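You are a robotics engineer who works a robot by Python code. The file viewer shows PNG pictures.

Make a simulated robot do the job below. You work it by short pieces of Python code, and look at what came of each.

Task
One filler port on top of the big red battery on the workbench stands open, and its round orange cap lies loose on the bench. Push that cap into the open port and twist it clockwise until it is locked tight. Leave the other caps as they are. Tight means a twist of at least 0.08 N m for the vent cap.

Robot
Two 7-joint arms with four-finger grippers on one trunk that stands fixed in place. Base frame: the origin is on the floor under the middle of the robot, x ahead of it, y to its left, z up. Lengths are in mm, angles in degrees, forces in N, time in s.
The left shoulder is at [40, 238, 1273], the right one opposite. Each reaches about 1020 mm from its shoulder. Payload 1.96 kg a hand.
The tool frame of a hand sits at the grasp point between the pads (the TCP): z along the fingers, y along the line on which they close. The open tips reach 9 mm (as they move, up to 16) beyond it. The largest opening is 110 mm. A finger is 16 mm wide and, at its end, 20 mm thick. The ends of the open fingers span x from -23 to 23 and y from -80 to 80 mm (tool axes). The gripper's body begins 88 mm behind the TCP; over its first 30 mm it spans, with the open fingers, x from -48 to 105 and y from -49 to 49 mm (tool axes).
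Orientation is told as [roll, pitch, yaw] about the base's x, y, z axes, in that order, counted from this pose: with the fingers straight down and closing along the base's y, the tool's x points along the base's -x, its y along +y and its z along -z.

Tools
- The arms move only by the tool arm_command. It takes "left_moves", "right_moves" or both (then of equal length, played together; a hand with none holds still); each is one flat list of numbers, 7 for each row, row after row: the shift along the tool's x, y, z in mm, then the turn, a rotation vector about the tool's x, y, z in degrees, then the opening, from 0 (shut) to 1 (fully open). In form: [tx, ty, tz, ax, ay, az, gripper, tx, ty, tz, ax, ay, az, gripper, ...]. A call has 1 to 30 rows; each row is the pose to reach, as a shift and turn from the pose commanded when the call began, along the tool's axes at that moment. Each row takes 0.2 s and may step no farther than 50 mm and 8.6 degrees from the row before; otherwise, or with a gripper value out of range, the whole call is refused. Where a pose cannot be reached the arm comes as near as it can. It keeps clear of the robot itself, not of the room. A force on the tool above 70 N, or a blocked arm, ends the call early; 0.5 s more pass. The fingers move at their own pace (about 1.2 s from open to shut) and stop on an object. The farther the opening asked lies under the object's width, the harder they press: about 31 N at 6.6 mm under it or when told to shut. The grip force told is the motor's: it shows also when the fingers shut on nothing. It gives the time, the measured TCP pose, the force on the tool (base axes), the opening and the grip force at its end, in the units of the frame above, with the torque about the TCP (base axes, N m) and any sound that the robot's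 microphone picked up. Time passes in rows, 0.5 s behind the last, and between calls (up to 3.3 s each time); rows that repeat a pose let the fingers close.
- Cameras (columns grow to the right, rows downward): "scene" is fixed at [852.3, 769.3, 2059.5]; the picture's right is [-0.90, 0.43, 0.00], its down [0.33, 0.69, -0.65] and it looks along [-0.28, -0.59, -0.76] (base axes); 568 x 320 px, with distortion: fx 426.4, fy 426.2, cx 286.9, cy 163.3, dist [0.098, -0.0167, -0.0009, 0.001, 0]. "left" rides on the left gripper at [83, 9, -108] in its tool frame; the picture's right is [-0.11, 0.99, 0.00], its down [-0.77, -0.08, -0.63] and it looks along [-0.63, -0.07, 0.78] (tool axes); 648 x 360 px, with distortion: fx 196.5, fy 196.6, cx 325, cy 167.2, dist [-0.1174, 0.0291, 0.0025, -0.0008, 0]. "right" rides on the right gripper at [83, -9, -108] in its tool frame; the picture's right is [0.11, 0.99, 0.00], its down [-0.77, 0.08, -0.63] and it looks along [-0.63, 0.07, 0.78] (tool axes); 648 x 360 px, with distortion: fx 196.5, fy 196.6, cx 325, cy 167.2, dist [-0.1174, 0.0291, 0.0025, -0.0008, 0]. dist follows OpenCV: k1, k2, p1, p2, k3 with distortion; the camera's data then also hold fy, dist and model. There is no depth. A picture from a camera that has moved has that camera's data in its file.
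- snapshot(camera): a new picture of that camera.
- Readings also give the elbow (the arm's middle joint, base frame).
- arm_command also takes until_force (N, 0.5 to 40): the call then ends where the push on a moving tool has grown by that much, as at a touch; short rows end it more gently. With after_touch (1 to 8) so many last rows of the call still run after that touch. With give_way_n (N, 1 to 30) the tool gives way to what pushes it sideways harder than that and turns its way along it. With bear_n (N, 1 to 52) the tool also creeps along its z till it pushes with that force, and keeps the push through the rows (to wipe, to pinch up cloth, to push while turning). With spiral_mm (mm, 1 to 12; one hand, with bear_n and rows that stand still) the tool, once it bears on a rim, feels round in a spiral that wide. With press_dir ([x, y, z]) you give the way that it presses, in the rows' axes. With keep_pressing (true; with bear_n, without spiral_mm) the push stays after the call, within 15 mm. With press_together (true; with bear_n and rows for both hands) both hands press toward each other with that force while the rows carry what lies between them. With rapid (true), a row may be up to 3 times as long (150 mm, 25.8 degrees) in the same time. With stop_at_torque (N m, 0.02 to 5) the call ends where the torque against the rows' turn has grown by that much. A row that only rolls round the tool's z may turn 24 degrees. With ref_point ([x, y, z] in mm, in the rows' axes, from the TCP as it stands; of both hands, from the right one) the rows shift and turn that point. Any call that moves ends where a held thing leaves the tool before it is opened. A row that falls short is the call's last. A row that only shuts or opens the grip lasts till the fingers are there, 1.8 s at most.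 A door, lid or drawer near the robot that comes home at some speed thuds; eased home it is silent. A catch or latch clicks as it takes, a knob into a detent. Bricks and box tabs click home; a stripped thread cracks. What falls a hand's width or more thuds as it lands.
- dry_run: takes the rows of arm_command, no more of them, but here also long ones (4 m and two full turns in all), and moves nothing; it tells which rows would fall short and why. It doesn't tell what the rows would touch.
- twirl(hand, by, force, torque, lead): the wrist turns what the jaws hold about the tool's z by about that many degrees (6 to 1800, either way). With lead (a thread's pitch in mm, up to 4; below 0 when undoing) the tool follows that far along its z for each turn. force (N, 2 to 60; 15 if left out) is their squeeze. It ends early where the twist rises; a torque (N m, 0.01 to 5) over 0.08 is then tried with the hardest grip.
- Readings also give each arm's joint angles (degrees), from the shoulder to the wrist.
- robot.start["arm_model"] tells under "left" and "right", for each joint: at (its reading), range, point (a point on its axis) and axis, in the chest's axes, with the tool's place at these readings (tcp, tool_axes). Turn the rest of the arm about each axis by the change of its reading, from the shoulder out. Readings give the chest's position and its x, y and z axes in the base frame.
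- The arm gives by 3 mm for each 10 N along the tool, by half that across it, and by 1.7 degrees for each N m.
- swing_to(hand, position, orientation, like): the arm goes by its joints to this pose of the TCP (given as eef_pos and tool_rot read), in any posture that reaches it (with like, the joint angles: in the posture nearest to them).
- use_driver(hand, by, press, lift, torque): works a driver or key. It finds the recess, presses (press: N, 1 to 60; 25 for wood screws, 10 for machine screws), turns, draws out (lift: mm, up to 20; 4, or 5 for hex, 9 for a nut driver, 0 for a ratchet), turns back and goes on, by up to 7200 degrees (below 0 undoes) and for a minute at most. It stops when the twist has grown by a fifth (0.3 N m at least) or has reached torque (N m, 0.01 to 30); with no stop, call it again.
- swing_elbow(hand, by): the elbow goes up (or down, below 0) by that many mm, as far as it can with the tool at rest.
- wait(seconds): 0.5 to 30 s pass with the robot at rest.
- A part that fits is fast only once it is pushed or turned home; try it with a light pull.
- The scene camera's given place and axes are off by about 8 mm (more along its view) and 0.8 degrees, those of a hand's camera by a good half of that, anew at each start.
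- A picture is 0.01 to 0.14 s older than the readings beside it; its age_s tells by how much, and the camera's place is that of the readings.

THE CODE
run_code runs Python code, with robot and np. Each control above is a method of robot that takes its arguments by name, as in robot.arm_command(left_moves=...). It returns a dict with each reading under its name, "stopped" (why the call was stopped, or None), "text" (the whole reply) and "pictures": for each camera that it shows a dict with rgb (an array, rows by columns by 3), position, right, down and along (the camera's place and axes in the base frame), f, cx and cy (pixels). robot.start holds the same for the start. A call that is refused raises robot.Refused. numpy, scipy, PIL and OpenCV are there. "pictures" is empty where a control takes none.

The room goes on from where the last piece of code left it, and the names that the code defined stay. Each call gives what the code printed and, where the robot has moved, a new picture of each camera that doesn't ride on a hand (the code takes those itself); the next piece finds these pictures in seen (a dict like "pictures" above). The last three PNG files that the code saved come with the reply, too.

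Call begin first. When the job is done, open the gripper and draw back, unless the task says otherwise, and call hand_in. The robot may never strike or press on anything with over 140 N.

Request:
begin()

```text
The code runs in /workdir/runs/start0.
t: 0.0
left_eef_pos: [332.1, 151.3, 1400.7]
left_tool_rot: [0.1, 0.0, 0.1]
left_wrist_force: [-0.1, -0.1, 0.1]
left_ft_torque: [0.01, -0.01, 0.0]
left_opening: 109.8
left_grip_force: 0.1
left_joint angles: [124.2, 35.4, -68.3, 118.1, -96.8, 139.6, -137.1]
left_elbow: [345.7, 468.9, 1496.6]
right_eef_pos: [417.0, -160.5, 1335.8]
right_tool_rot: [0.0, -0.1, -0.1]
right_wrist_force: [1.0, -0.2, 0.2]
right_ft_torque: [-0.02, 0.0, 0.02]
right_opening: 110.1
right_grip_force: 0.0
right_joint angles: [122.1, 38.3, -82.5, 115.6, -100.4, 128.1, -142.8]
right_elbow: [346.8, -488.4, 1471.1]
chest position: [-0.2, -0.5, 1273.2]
chest axes: [[1.0, 0.0, 0.0], [0.0, 1.0, 0.0], [0.0, 0.0, 1.0]]
at 0 s; pictures: scene
```

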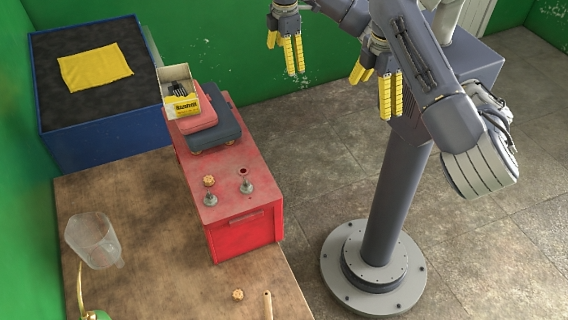

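```python
from PIL import Image
import cv2, json
print(robot.start.keys())
print(robot.start['arm_model'])
def save(p,name,scale=2,crop=None):
    im=Image.fromarray(p['rgb'])
    if crop: im=im.crop(crop)
    im=im.resize((im.width*scale,im.height*scale),Image.LANCZOS)
    im.save(name)
S=robot.start['pictures']['scene']
print({k:v for k,v in S.items() if k!='rgb'})
L=robot.snapshot(camera='left'); R=robot.snapshot(camera='right')
print(L['text'])
save(S,'s.png',3)
save(L['pictures']['left'],'l.png');save(R['pictures']['right'],'r.png')
print({k:v for k,v in L['pictures']['left'].items() if k!='rgb'})
```

```text
dict_keys(['stopped', 'text', 't', 'left_eef_pos', 'left_tool_rot', 'left_wrist_force', 'left_ft_torque', 'left_opening', 'left_grip_force', 'left_joint angles', 'left_elbow', 'right_eef_pos', 'right_tool_rot', 'right_wrist_force', 'right_ft_torque', 'right_opening', 'right_grip_force', 'right_joint angles', 'right_elbow', 'chest position', 'chest axes', 'pictures', 'arm_model'])
{'left': {'at': [124.21, 35.41, -68.32, 118.08, -96.84, 139.6, -137.13], 'range': [[-66.0, 170.0], [-23.0, 147.0], [-147.0, 147.0], [2.0, 144.0], [-164.0, 164.0], [-164.0, 164.0], [-172.0, 172.0]], 'point': [[40.0, 161.1, 0.0], [40.0, 238.3, 0.0], [129.5, 315.2, 60.8], [346.1, 469.7, 222.9], [357.7, 371.3, 281.0], [332.5, 151.6, 356.0], [332.5, 151.6, 301.0]], 'axis': [[0.0, -1.0, 0.0], [-0.5622, 0.0, 0.827], [-0.674, -0.5794, -0.4582], [0.6995, -0.3011, -0.6481], [0.1077, 0.941, -0.3209], [0.5891, 0.6347, 0.5001], [0.0, 0.0001, 1.0]], 'slides': [False, False, False, False, False, False, False], 'tcp': [332.5, 151.5, 128.1], 'tool_axes': [[-1.0, 0.0, 0.0], [0.0, 1.0, -0.0001], [0.0, -0.0001, -1.0]]}, 'right': {'at': [122.1, 38.35, -82.51, 115.57, -100.42, 128.12, -142.77], 'range': [[-66.0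, 170.0], [-23.0, 147.0], [-147.0, 147.0], [2.0, 144.0], [-164.0, 164.0], [-164.0, 164.0], [-172.0, 172.0]], 'point': [[40.0, -161.1, 0.0], [40.0, -238.3, 0.0], [128.2, -320.7, 55.3], [348.9, -487.1, 198.9], [388.5, -388.0, 241.2], [416.7, -161.6, 291.3], [416.7, -161.5, 236.3]], 'axis': [[0.0, -1.0, 0.0], [0.5314, 0.0, -0.8471], [0.6644, -0.6204, 0.4168], [-0.5954, -0.1023, 0.7969], [0.1208, 0.9692, 0.2146], [-0.5228, 0.6916, -0.4984], [-0.0007, 0.0021, -1.0]], 'slides': [False, False, False, False, False, False, False], 'tcp': [416.5, -161.2, 63.4], 'tool_axes': [[-1.0, 0.0021, 0.0007], [0.0021, 1.0, 0.0021], [-0.0007, 0.0021, -1.0]]}}
{'position': array([ 852.3,  769.3, 2059.5]), 'right': array([-0.9039,  0.4277,  0.    ]), 'down': array([ 0.3256,  0.688 , -0.6485]), 'along': array([-0.2774, -0.5862, -0.7612]), 'f': 426.4, 'cx': 286.9, 'cy': 163.3, 'fy': 426.2, 'dist': array([ 0.098 , -0.0167, -0.0009,  0.001 ,  0.    ]), 'model': 'radial', 'age_s': 0.037}
taken
{'position': array([ 249.3,  160.6, 1508.6]), 'right': array([ 1.066e-01,  9.943e-01, -5.000e-04]), 'down': array([ 0.7718, -0.0824,  0.6305]), 'along': array([ 0.6268, -0.0675, -0.7762]), 'f': 196.5, 'cx': 325.0, 'cy': 167.2, 'fy': 196.6, 'dist': array([-0.1174,  0.0291,  0.0025, -0.0008,  0.    ]), 'model': 'radial', 'age_s': 0.047}
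at 0 s; pictures: s.png, l.png, r.png
```

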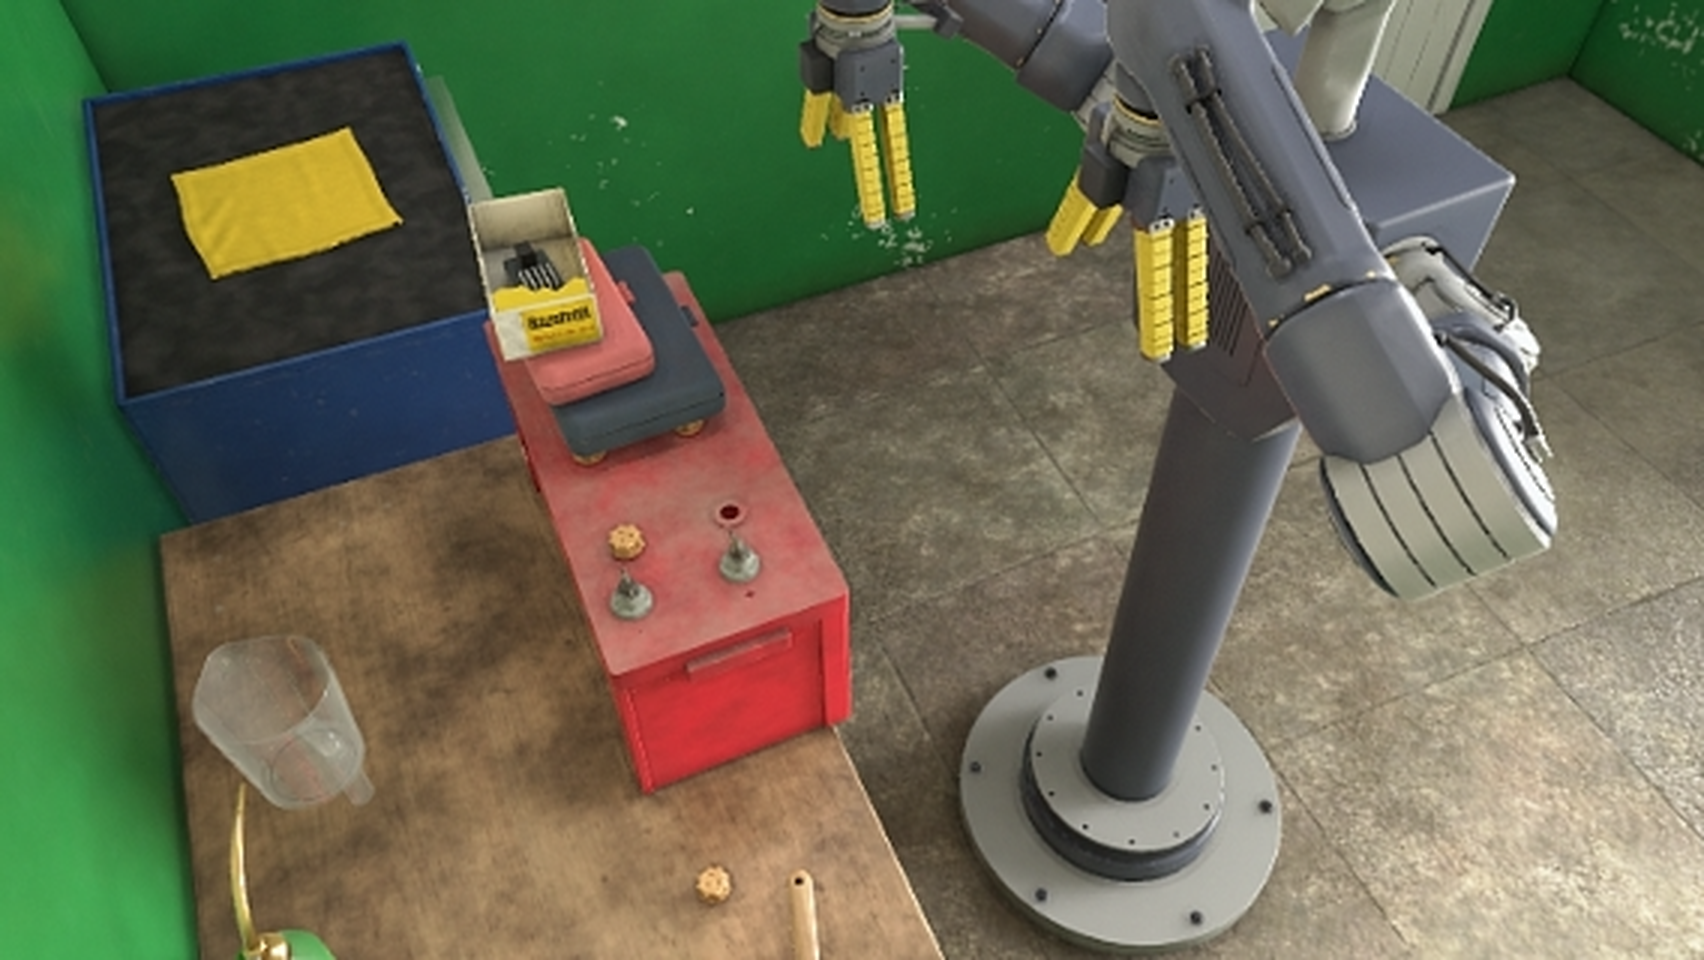

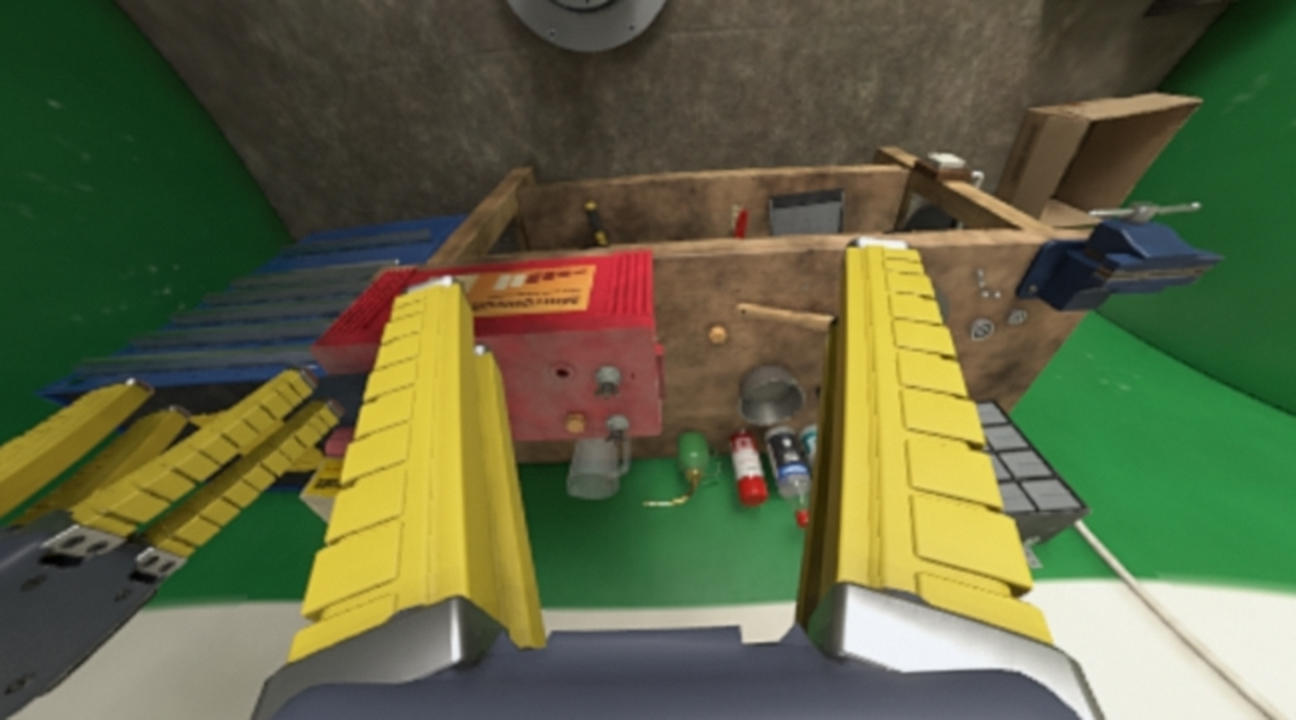

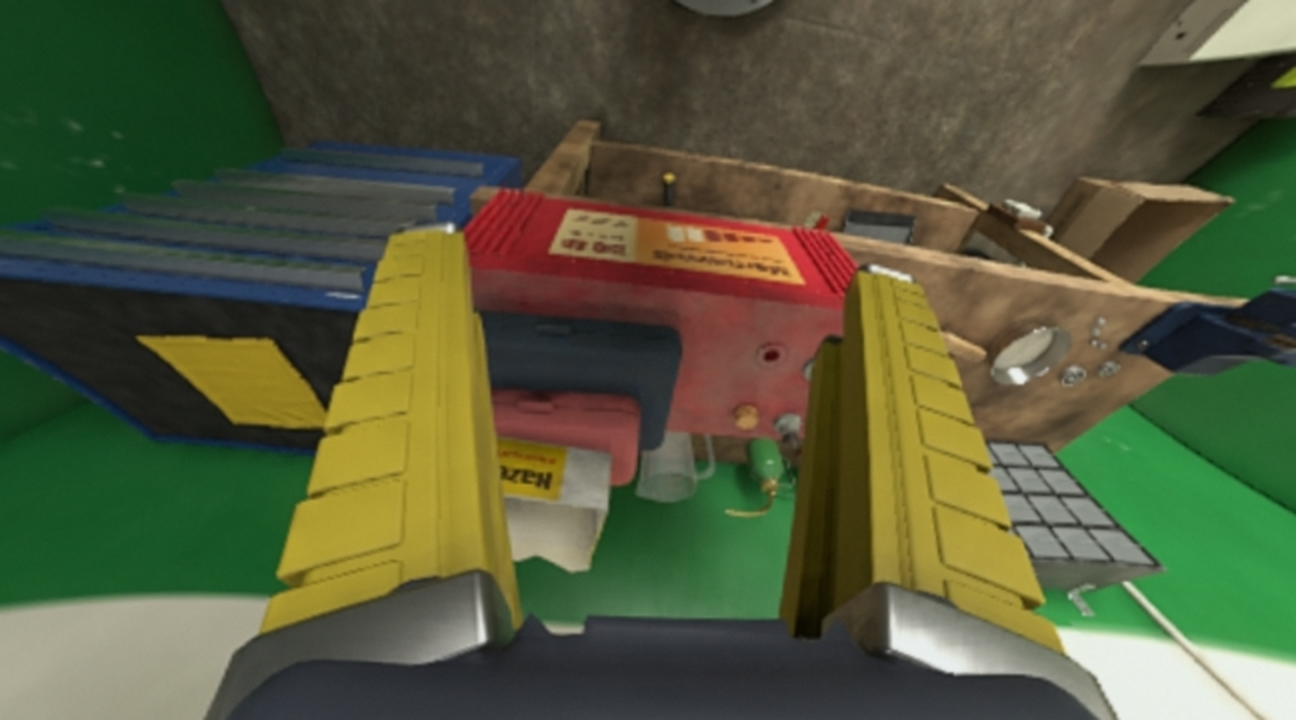

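```python
from scipy.spatial.transform import Rotation as Rot
def Kd(p): return np.array([[p['f'],0,p['cx']],[0,p.get('fy',p['f']),p['cy']],[0,0,1.]]), np.array(p['dist'],float)
def ray(p,u,v):
    K,d=Kd(p)
    x,y=cv2.undistortPointsIter(np.array([[[u,v]]],float),K,d,None,None,(cv2.TERM_CRITERIA_COUNT|cv2.TERM_CRITERIA_EPS,100,1e-9))[0,0]
    r=x*np.array(p['right'])+y*np.array(p['down'])+np.array(p['along'])
    return np.array(p['position'],float), r/np.linalg.norm(r)
def proj(p,P):
    K,d=Kd(p)
    P=np.atleast_2d(np.array(P,float))-p['position']
    C=np.stack([P@p['right'],P@p['down'],P@p['along']],1)
    return cv2.projectPoints(C,np.zeros(3),np.zeros(3),K,d)[0][:,0]
def tri(obs):
    A=np.zeros((3,3));b=np.zeros(3);rs=[]
    for p,u,v in obs:
        o,r=ray(p,u,v);M=np.eye(3)-np.outer(r,r);A+=M;b+=M@o;rs.append((o,M))
    P=np.linalg.solve(A,b)
    return P.round(1),[round(float(np.linalg.norm(M@(P-o))),1) for o,M in rs]
def atz(p,u,v,z):
    o,r=ray(p,u,v);return (o+r*(z-o[2])/r[2]).round(1)
l0=L['pictures']['left'];r0=R['pictures']['right']
def px(x,y,s): return ((x+.5)/s-.5,(y+.5)/s-.5)
print('port',tri([(S,*px(730,512,3)),(l0,*px(562,372,2)),(r0,*px(771,354,2))]))
print('cap on',tri([(S,*px(626,538,3)),(l0,*px(575,424,2)),(r0,*px(747,417,2))]))
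print('cap loose',tri([(S,*px(714,884,3)),(l0,*px(717,334,2))]))
print('handle hole',tri([(S,*px(799,881,3)),(l0,*px(744,311,2))]))
print('terminal',tri([(S,*px(740,563,3)),(l0,*px(607,378,2))]))
print('batt corner top',tri([(S,*px(848,587,3)),(l0,*px(655,325,2))]))
print('batt corner bot',tri([(S,*px(850,718,3)),(l0,*px(653,252,2))]))
save(S,'s1.png',8,(180,150,290,320))
```

```text
port (array([ 6.2680e+02, -1.0000e+00,  1.1038e+03]), [4.6, 7.7, 6.4])
cap on (array([ 729.8,   -4.3, 1115. ]), [4.2, 8.3, 6.3])
cap loose (array([762.4, 244.7, 884.8]), [3.4, 3.4])
handle hole (array([691.3, 290.3, 912. ]), [1.1, 1.1])
terminal (array([ 645.9,   58.4, 1103.6]), [5.2, 5.2])
batt corner top (array([ 563.8,  131.9, 1100.2]), [1.0, 1.0])
batt corner bot (array([568.6, 133.5, 876.8]), [3.9, 3.9])
at 0 s; pictures: s1.png
```

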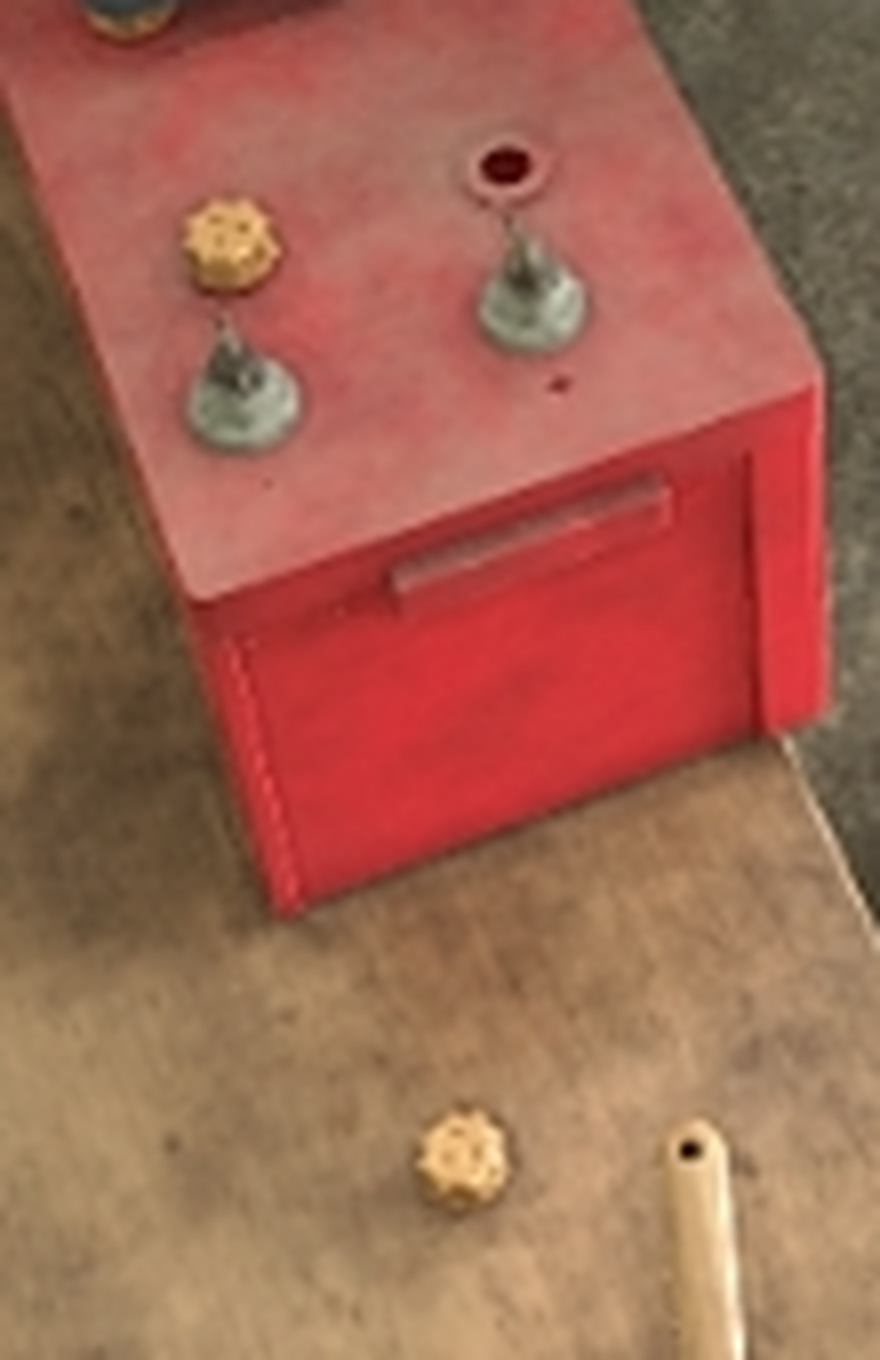

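```python
R0=np.diag([-1.,1,-1])
def Rm(rpy): return Rot.from_euler('xyz',rpy,degrees=True).as_matrix()@R0
def rpy_of(R): return Rot.from_matrix(R@R0.T).as_euler('xyz',degrees=True)
st={'last':robot.start}
def upd(r):
    if 'left_eef_pos' in r: st['last']=r
    return r
def pose(h): r=st['last']; return np.array(r[h+'_eef_pos'],float),Rm(r[h+'_tool_rot'])
grip={'left':1.0,'right':1.0}
def mkrows(h,P,rpy=None,g=None,step=40,astep=7,hold=0,frm=None):
    p,R=frm if frm is not None else pose(h)
    Rt=R if rpy is None else Rm(rpy)
    d=R.T@(np.array(P,float)-p); rv=Rot.from_matrix(R.T@Rt).as_rotvec(degrees=True)
    n=int(max(1,np.ceil(np.linalg.norm(d)/step),np.ceil(np.linalg.norm(rv)/astep)))
    g=grip[h] if g is None else g
    rows=[list(d*(i+1)/n)+list(rv*(i+1)/n)+[g] for i in range(n)]
    rows+= [rows[-1]]*hold
    return rows
def flat(rows): return [float(x) for r in rows for x in r]
def brief(r,h):
    print('t',r.get('t'),'stop',r.get('stopped'),'|',*[f"{k}={np.array(r[h+'_'+k]).tolist()}" for k in ['eef_pos','tool_rot','wrist_force','ft_torque','opening','grip_force','joint angles','elbow'] if h+'_'+k in r])
    ex=[l for l in r['text'].split('\n') if not l.startswith(('left_','right_','t:','chest'))]
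    if ex: print('   ',ex)
def move(h,P,rpy=None,g=None,step=40,astep=7,hold=0,**kw):
    rows=mkrows(h,P,rpy,g,step,astep,hold)
    assert len(rows)<=30,len(rows)
    r=upd(robot.arm_command(**{h+'_moves':flat(rows)},**kw))
    if g is not None: grip[h]=g
    brief(r,h);return r
def dry(h,P,rpy=None):
    print(robot.dry_run(**{h+'_moves':flat(mkrows(h,P,rpy))})['text'])
def snap(c): return robot.snapshot(camera=c)['pictures'][c]
dry('left',[620,250,1280],[0,0,0])
dry('left',[762,245,890],[0,0,0])
dry('left',[627,0,1120],[0,0,0])
```

```text
every row is in reach
left hand would fall short: row 17 (row 17: joint 7 at its end (1 is at the shoulder); short by 14.0 mm and 0.0 degrees; another posture of the arm reaches the last pose)
every row is in reach
at 0 s; pictures: scene
```

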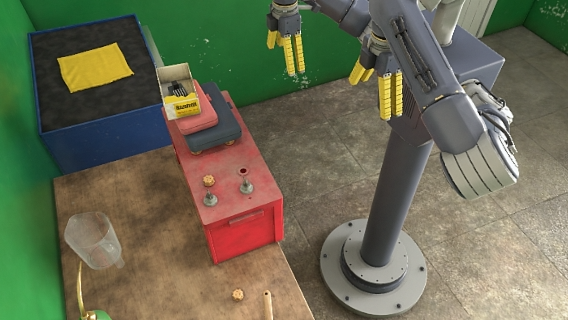

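```python
r=move('left',[620,250,1280],[0,0,10])
l1=snap('left');save(l1,'l.png')
r=move('left',[690,255,1120],[0,0,10])
l2=snap('left');save(l2,'l2.png')
```

```text
t 2.4 stop None | eef_pos=[620.4, 250.6, 1280.5] tool_rot=[-0.2, 0.4, 9.7] wrist_force=[-0.6, -0.5, -0.5] ft_torque=[-0.01, -0.02, 0.0] opening=109.8 grip_force=0.1 joint angles=[114.3, 37.4, -93.9, 84.9, -117.3, 128.7, -167.4] elbow=[380.9, 481.5, 1426.1]
    ["left joints allow a turn about the tool's z of: [10.0, -360.0]"]
t 3.9 stop None | eef_pos=[691.3, 252.4, 1121.2] tool_rot=[0.1, -0.3, 10.3] wrist_force=[-0.3, 0.1, 0.5] ft_torque=[-0.01, -0.01, 0.01] opening=109.8 grip_force=0.1 joint angles=[98.5, 34.8, -93.4, 78.3, -120.9, 113.2, -163.5] elbow=[415.3, 463.8, 1326.3]
    ["left joints allow a turn about the tool's z of: [10.0, -360.0]"]
at 4 s; pictures: scene, l.png, l2.png
```

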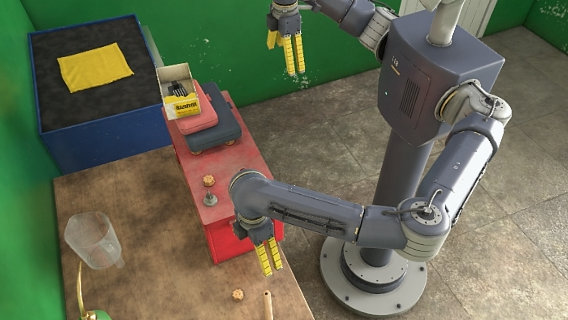

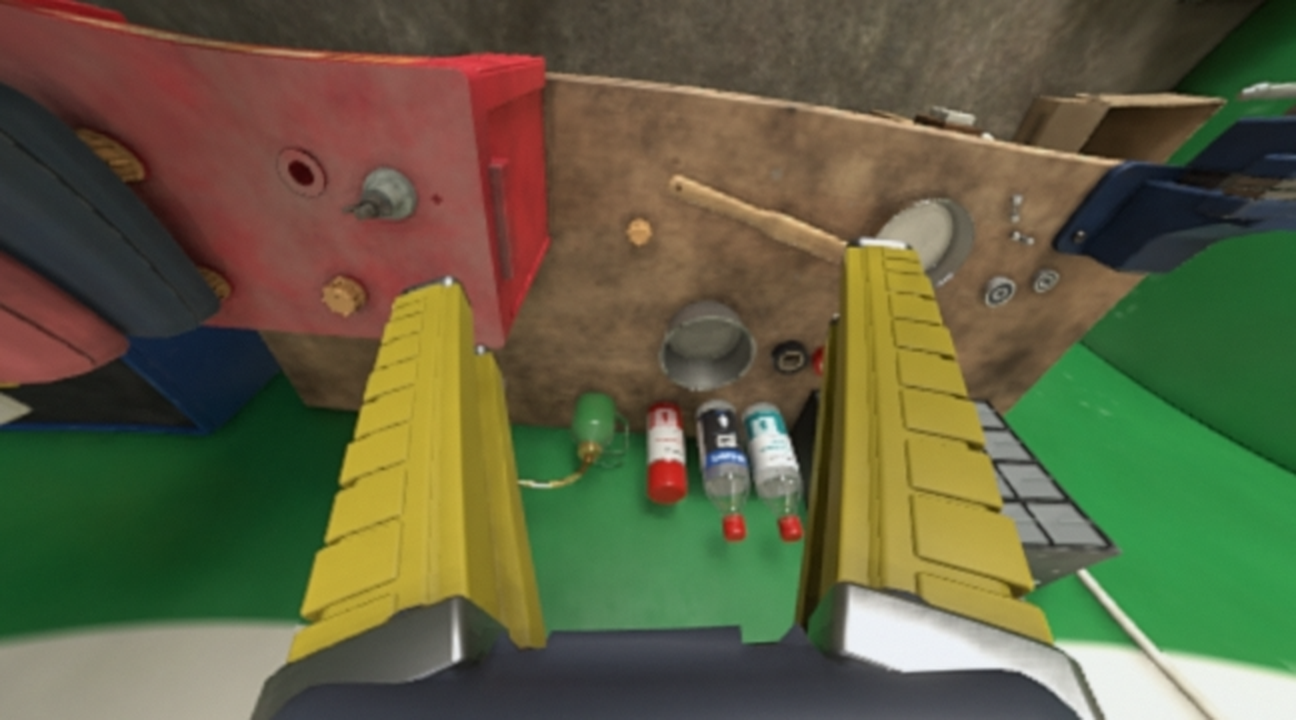

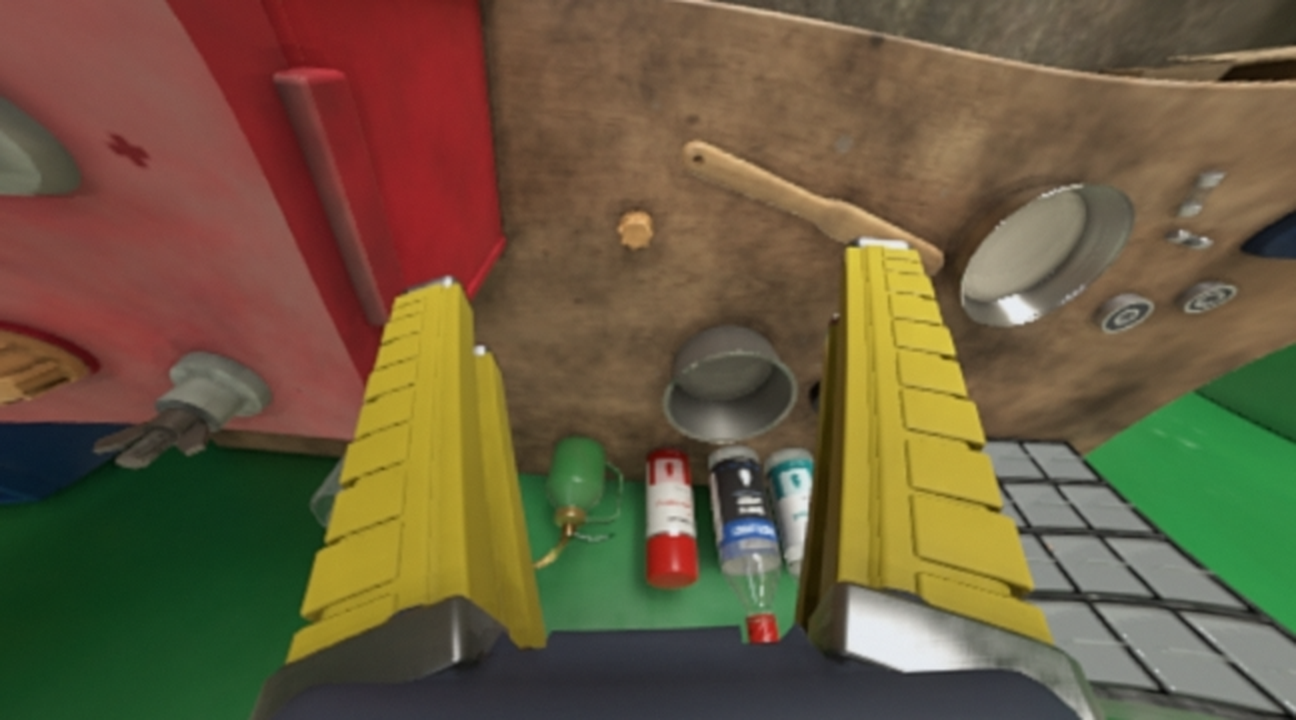

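```python
print('cap loose',tri([(l0,*px(717,334,2)),(l1,*px(639,232,2)),(l2,*px(636,230,2))]))
print('cap loose S',tri([(S,*px(714,884,3)),(l0,*px(717,334,2)),(l1,*px(639,232,2)),(l2,*px(636,230,2))]))
print('hole',tri([(l0,*px(744,311,2)),(l1,*px(678,185,2)),(l2,*px(697,157,2))]))
print('port',tri([(l0,*px(562,372,2)),(l1,*px(301,172,2))]))
print('plus',tri([(l0,*px(633,376,2)),(l1,*px(437,199,2)),(l2,*px(129,150,2))]))
print('batt far bottom corner',tri([(l1,*px(549,241,2)),(l2,*px(505,240,2))]))
print('cap on',tri([(l0,*px(575,424,2)),(l1,*px(343,296,2))]))
print('term tip',tri([(l1,*px(346,210,2)),(S,*px(735,528,3))]))
save(l2,'a.png',12,(288,85,348,145));save(l1,'b.png',8,(120,60,230,170))
```

```text
cap loose (array([761.1, 243.2, 888.6]), [1.8, 0.3, 1.5])
cap loose S (array([762.5, 244.3, 884.6]), [3.7, 3.2, 0.9, 0.3])
hole (array([681.9, 286.6, 925.9]), [0.1, 0.2, 0.2])
port (array([ 623.9,   -5.7, 1110.9]), [0.6, 0.6])
plus (array([ 641.9,   94.1, 1111.6]), [0.8, 1.3, 0.7])
batt far bottom corner (array([785. , 116.7, 877.3]), [1.3, 1.3])
cap on (array([ 727.4,   -9.4, 1120.8]), [1.4, 1.4])
term tip (array([ 640.7,   45.5, 1137.6]), [3.5, 3.5])
at 4 s; pictures: a.png, b.png
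```

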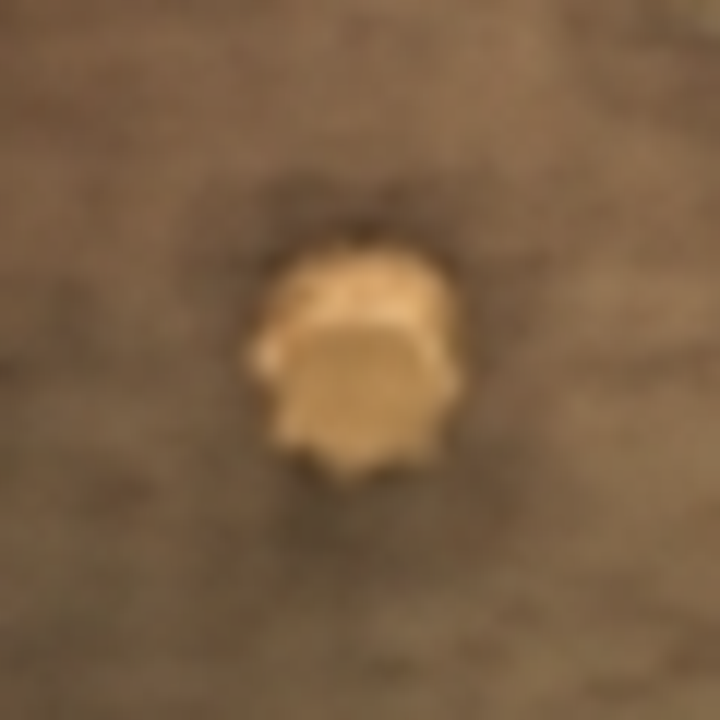

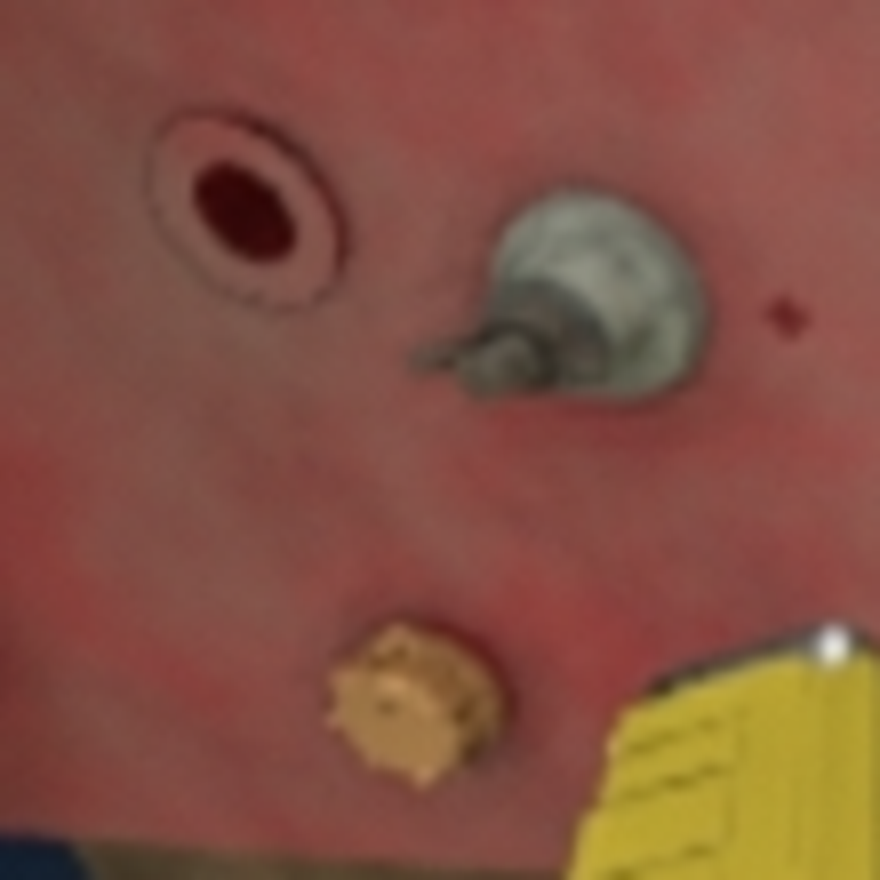

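```python
dry('left',[761,244,893],[0,0,20])
r=move('left',[715,245,1010],[0,0,20],g=0.6)
l3=snap('left');save(l3,'l.png')
r=move('left',[755,244,960],[0,0,20],g=0.6)
l4=snap('left');save(l4,'l2.png')
```

```text
every row is in reach
t 5.0 stop None | eef_pos=[714.0, 247.8, 1007.0] tool_rot=[0.0, -0.1, 19.9] wrist_force=[-0.4, 0.4, -0.2] ft_torque=[0.02, -0.02, -0.02] opening=66.2 grip_force=2.6 joint angles=[87.4, 32.1, -91.1, 72.7, -124.5, 105.0, -152.6] elbow=[432.5, 444.1, 1256.5]
    ["left joints allow a turn about the tool's z of: [20.0, -340.0]"]
t 5.9 stop None | eef_pos=[752.2, 243.9, 960.2] tool_rot=[-0.2, 0.0, 19.8] wrist_force=[0.0, -0.4, 0.2] ft_torque=[0.01, -0.07, 0.02] opening=66.2 grip_force=2.7 joint angles=[83.9, 26.0, -91.5, 58.8, -123.4, 100.4, -158.1] elbow=[453.0, 403.4, 1224.0]
    ["left joints allow a turn about the tool's z of: [10.0, -340.0]"]
at 6 s; pictures: scene, l.png, l2.png
```

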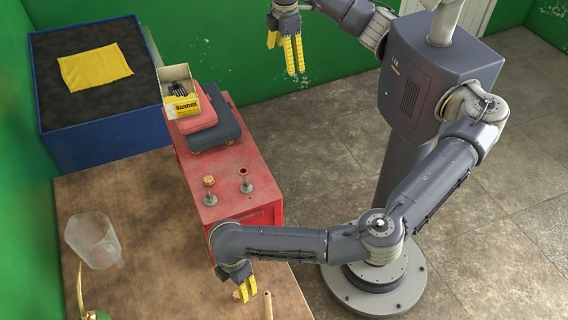

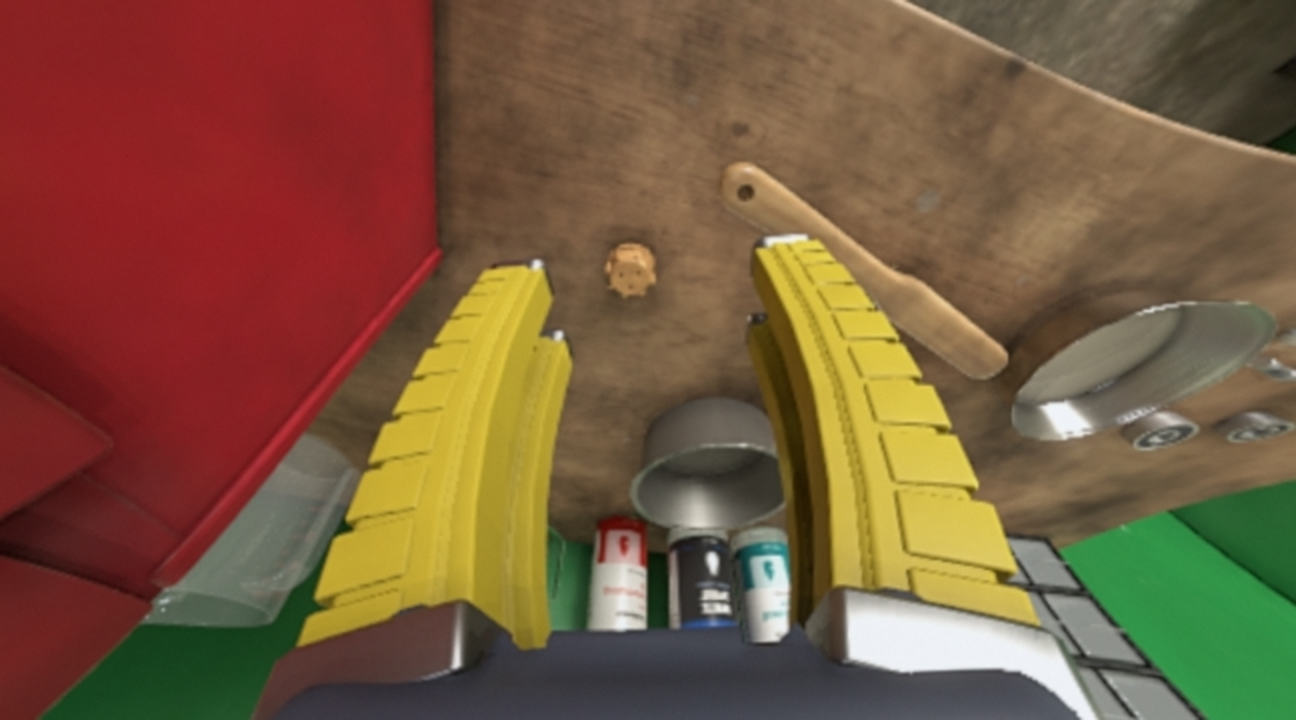

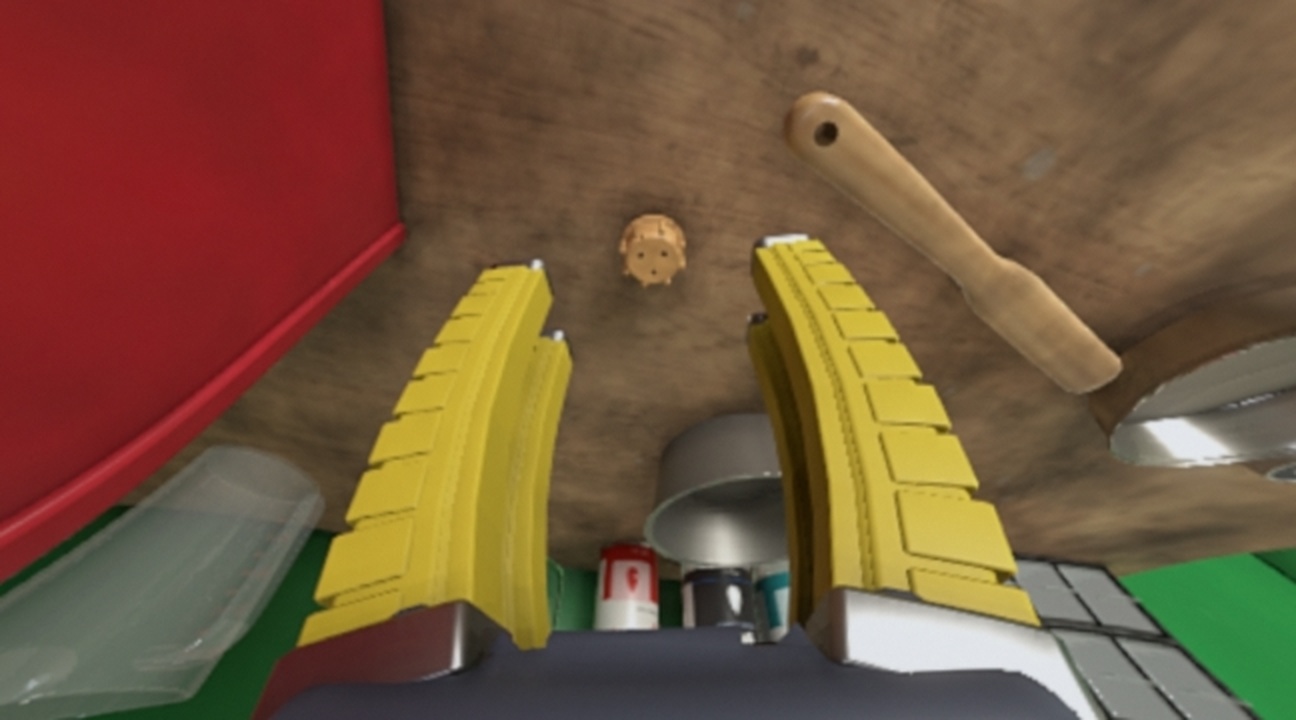

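```python
save(l3,'a.png',14,(285,105,345,165));save(l4,'b.png',14,(296,95,356,155))
r=upd(robot.wait(seconds=0.5));brief(r,'left')
```

```text
t 6.4 stop None | eef_pos=[752.4, 243.8, 960.4] tool_rot=[-0.2, -0.1, 19.9] wrist_force=[0.4, 0.6, -0.9] ft_torque=[0.02, -0.01, -0.01] opening=66.2 grip_force=2.9 joint angles=[83.9, 26.1, -91.5, 59.1, -123.5, 100.3, -157.8] elbow=[446.7, 403.4, 1226.8]
at 6 s; pictures: scene, a.png, b.png
```

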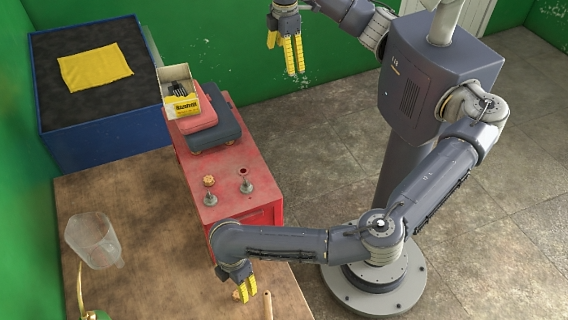

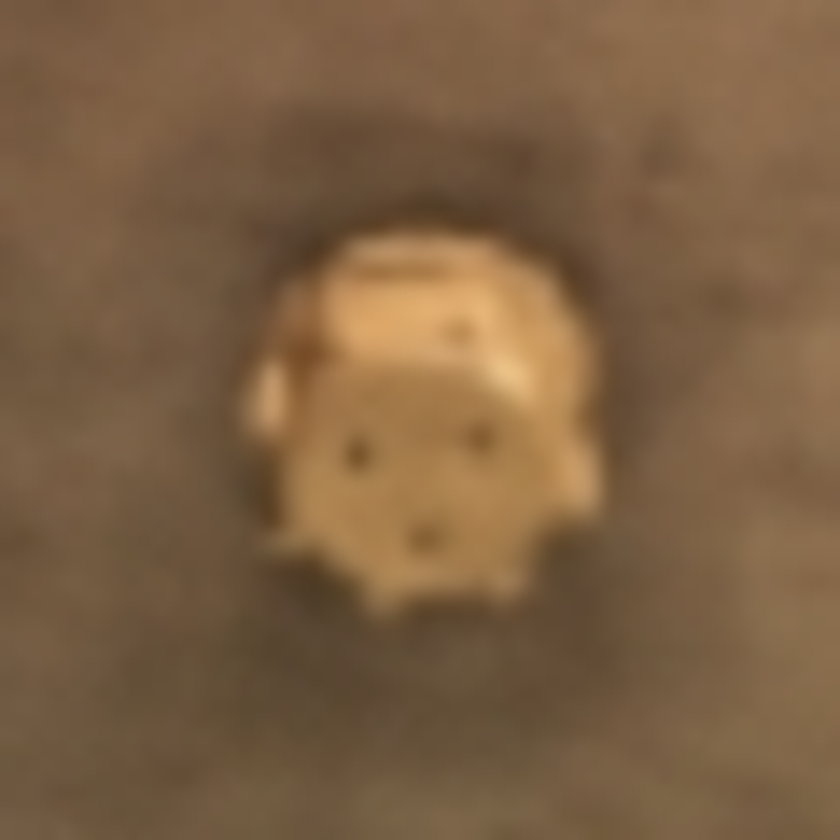

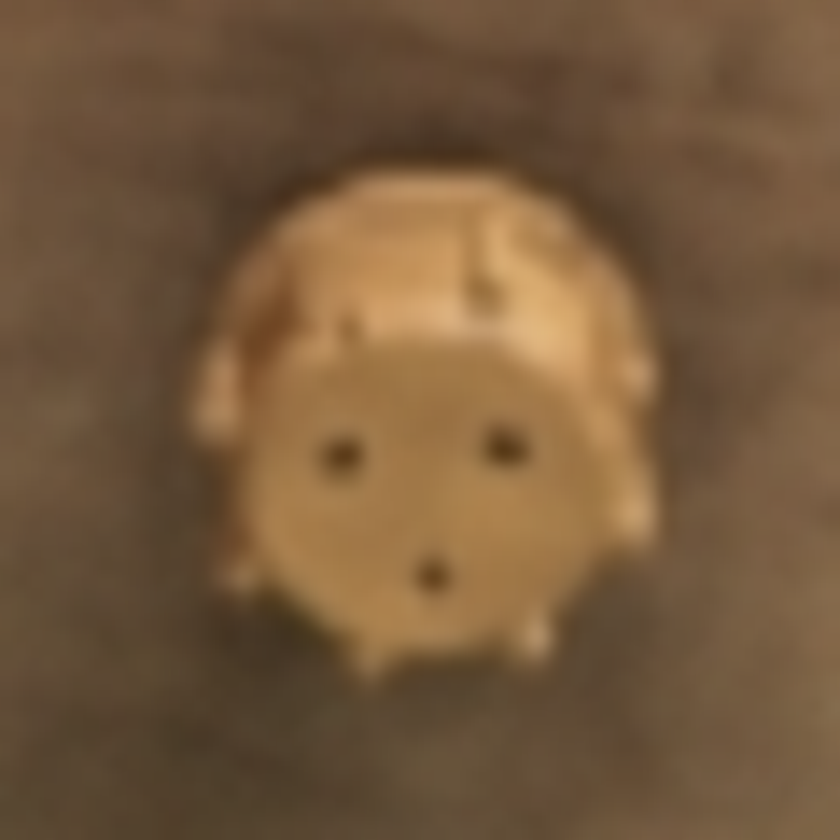

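```python
def cp(x,y,s,o): return ((x+.5)/s-.5+o[0],(y+.5)/s-.5+o[1])
obs=[(l3,*cp(421.3,476.7,14,(285,105))),(l4,*cp(426.7,493,14,(296,95)))]
print(tri(obs))
# track commanded pose from here on
cmd={'left':(np.array([752.4,243.8,960.4]),Rm([-0.2,-0.1,19.9])),'right':pose('right')}
def move(h,P,rpy=None,g=None,step=40,astep=7,hold=0,**kw):
    rows=mkrows(h,P,rpy,g,step,astep,hold,frm=cmd[h])
    assert len(rows)<=30,len(rows)
    r=upd(robot.arm_command(**{h+'_moves':flat(rows)},**kw))
    if g is not None: grip[h]=g
    if r['stopped']: cmd[h]=pose(h)
    else: cmd[h]=(np.array(P,float),cmd[h][1] if rpy is None else Rm(rpy))
    brief(r,h);return r
r=move('left',[800,255,945],[0,0,25],hold=2)
l5=snap('left')
r=move('left',[725,225,965],[0,0,20],hold=2)
l6=snap('left')
def zoom(p,P,name,half=30,s=14):
    u,v=proj(p,P)[0];o=(int(u)-half,int(v)-half);save(p,name,s,(o[0],o[1],o[0]+2*half,o[1]+2*half));print(name,o);return o
o5=zoom(l5,[761,243,895],'a.png');o6=zoom(l6,[761,243,895],'b.png');save(l5,'l.png')
```

```text
(array([753.9, 244.2, 908.1]), [0.3, 0.3])
t 7.7 stop None | eef_pos=[803.4, 254.7, 947.0] tool_rot=[0.3, 0.1, 24.9] wrist_force=[0.0, 1.0, 0.2] ft_torque=[0.0, -0.01, -0.01] opening=66.2 grip_force=2.1 joint angles=[83.2, 16.1, -92.3, 34.3, -121.0, 99.3, -167.1] elbow=[471.9, 330.3, 1221.8]
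    ["left joints allow a turn about the tool's z of: [0.0, -350.0]"]
t 8.8 stop None | eef_pos=[728.1, 225.3, 965.7] tool_rot=[0.3, 0.0, 20.2] wrist_force=[-0.5, 0.5, -0.1] ft_torque=[0.0, 0.01, -0.03] opening=66.2 grip_force=2.9 joint angles=[83.9, 27.9, -90.9, 67.1, -125.4, 102.0, -152.1] elbow=[443.1, 417.1, 1227.6]
    ["left joints allow a turn about the tool's z of: [20.0, -340.0]"]
a.png (296, 48)
b.png (302, 120)
at 9 s; pictures: scene, a.png, b.png, l.png
```

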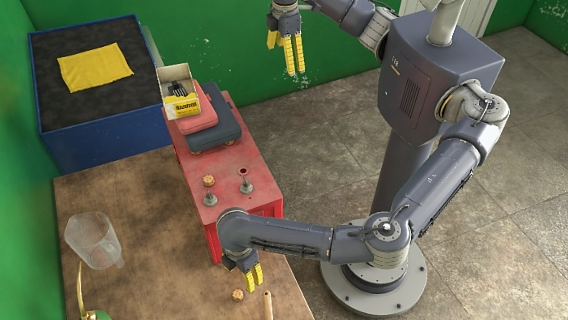

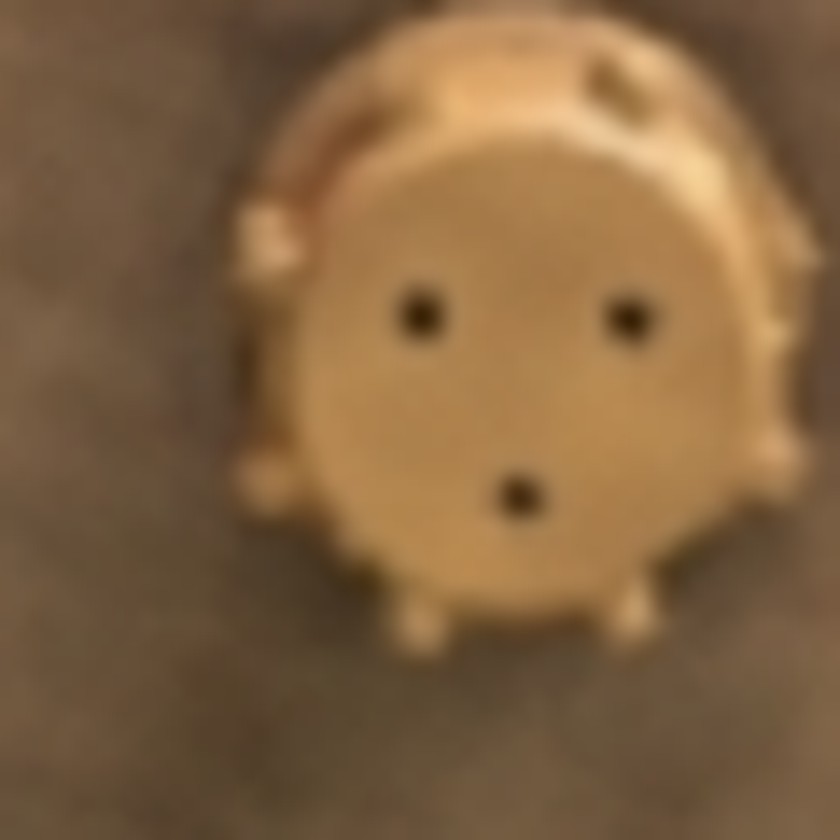

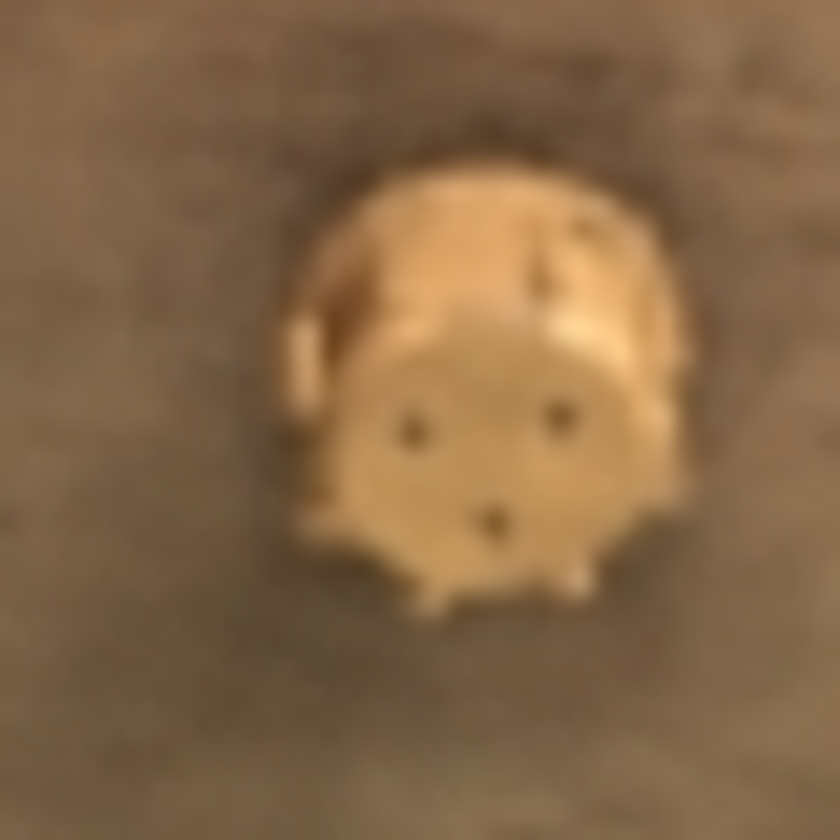

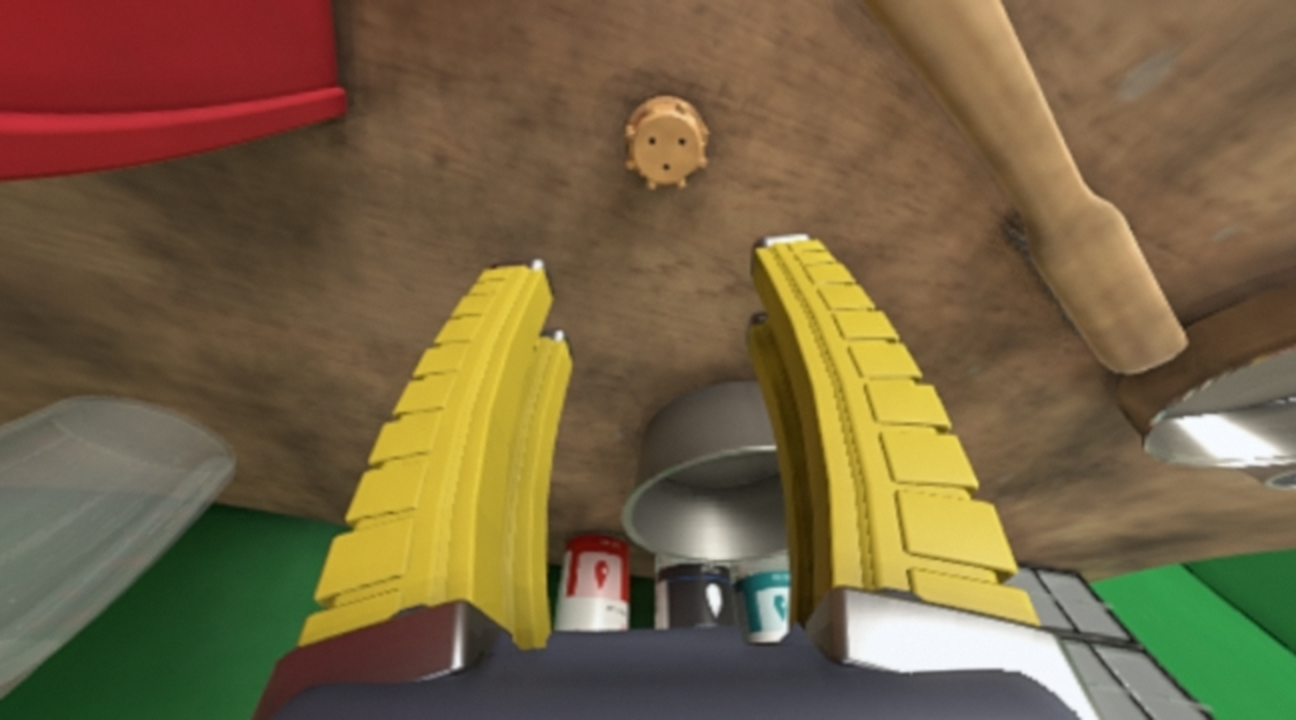

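```python
obs=obs[:2]+[(l5,*cp((421+629+520)/3,(316+320+497)/3,14,o5)),(l6,*cp((413+560+492)/3,(431+417+522)/3,14,o6))]
capT,res=tri(obs);print(capT,res)
print('corner',tri([(l3,*px(441,252,2)),(l4,*px(404,230,2)),(l5,*px(346,95,2)),(l2,*px(505,240,2))]))
print('bench spot',tri([(l2,*px(845,144,2)),(l3,*px(927,203,2)),(l4,*px(1040,162,2)),(l5,*px(1143,76,2))]))
print('bench spot2',tri([(l2,*px(692,119,2)),(l3,*px(740,129,2)),(l4,*px(806,55,2))]))
# radii
for n,(x,y) in dict(top_l=(297,380),top_r=(745,380),rib1=(240,485),rib2=(805,460),rib3=(415,655),rib4=(635,645)).items():
    P=atz(l5,*cp(x,y,14,o5),capT[2]);print(n,P,np.linalg.norm(P-capT).round(1))
def circ(c,r,n=40): a=np.linspace(0,2*np.pi,n,endpoint=False);return np.array(c)+r*np.stack([np.cos(a),np.sin(a),0*a],1)
def overlay(p,P,pts,name,half=30,s=14):
    u,v=proj(p,P)[0];o=np.array((int(u)-half,int(v)-half))
    im=np.array(Image.fromarray(p['rgb']).crop((o[0],o[1],o[0]+2*half,o[1]+2*half)).resize((2*half*s,2*half*s),Image.LANCZOS))
    cols=[(0,255,0),(0,128,255),(255,0,255),(255,255,255),(0,255,255)]
    for i,pp in enumerate(pts):
        for q in proj(p,pp): cv2.circle(im,tuple(((q-o+.5)*s-.5).round().astype(int).tolist()),2,cols[i%5],-1)
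    Image.fromarray(im).save(name);print(name,o);return tuple(o)
for p,n in [(l6,'a.png'),(l4,'b.png'),(l5,'c.png')]:
    overlay(p,capT-[0,0,6],[circ(capT,11),circ(capT-[0,0,15],14),circ(capT-[0,0,27],7)],n)
```

```text
[753.8 244.7 908.4] [0.3, 0.8, 0.7, 0.3]
corner (array([776.3, 121.1, 887.2]), [0.6, 0.4, 1.6, 2.1])
bench spot (array([667.4, 415.2, 883. ]), [1.4, 1.0, 1.7, 0.6])
bench spot2 (array([661.6, 283.9, 885.6]), [0.7, 0.6, 0.9])
top_l [757.7 234.8 908.4] 10.6
top_r [750.4 255.9 908.4] 11.7
rib1 [763.6 233.6 908.4] 14.8
rib2 [753.  260.3 908.4] 15.6
rib3 [769.2 244.9 908.4] 15.4
rib4 [764.9 255.7 908.4] 15.6
a.png [305 118]
b.png [296  97]
c.png [301  41]
at 9 s; pictures: a.png, b.png, c.png
```

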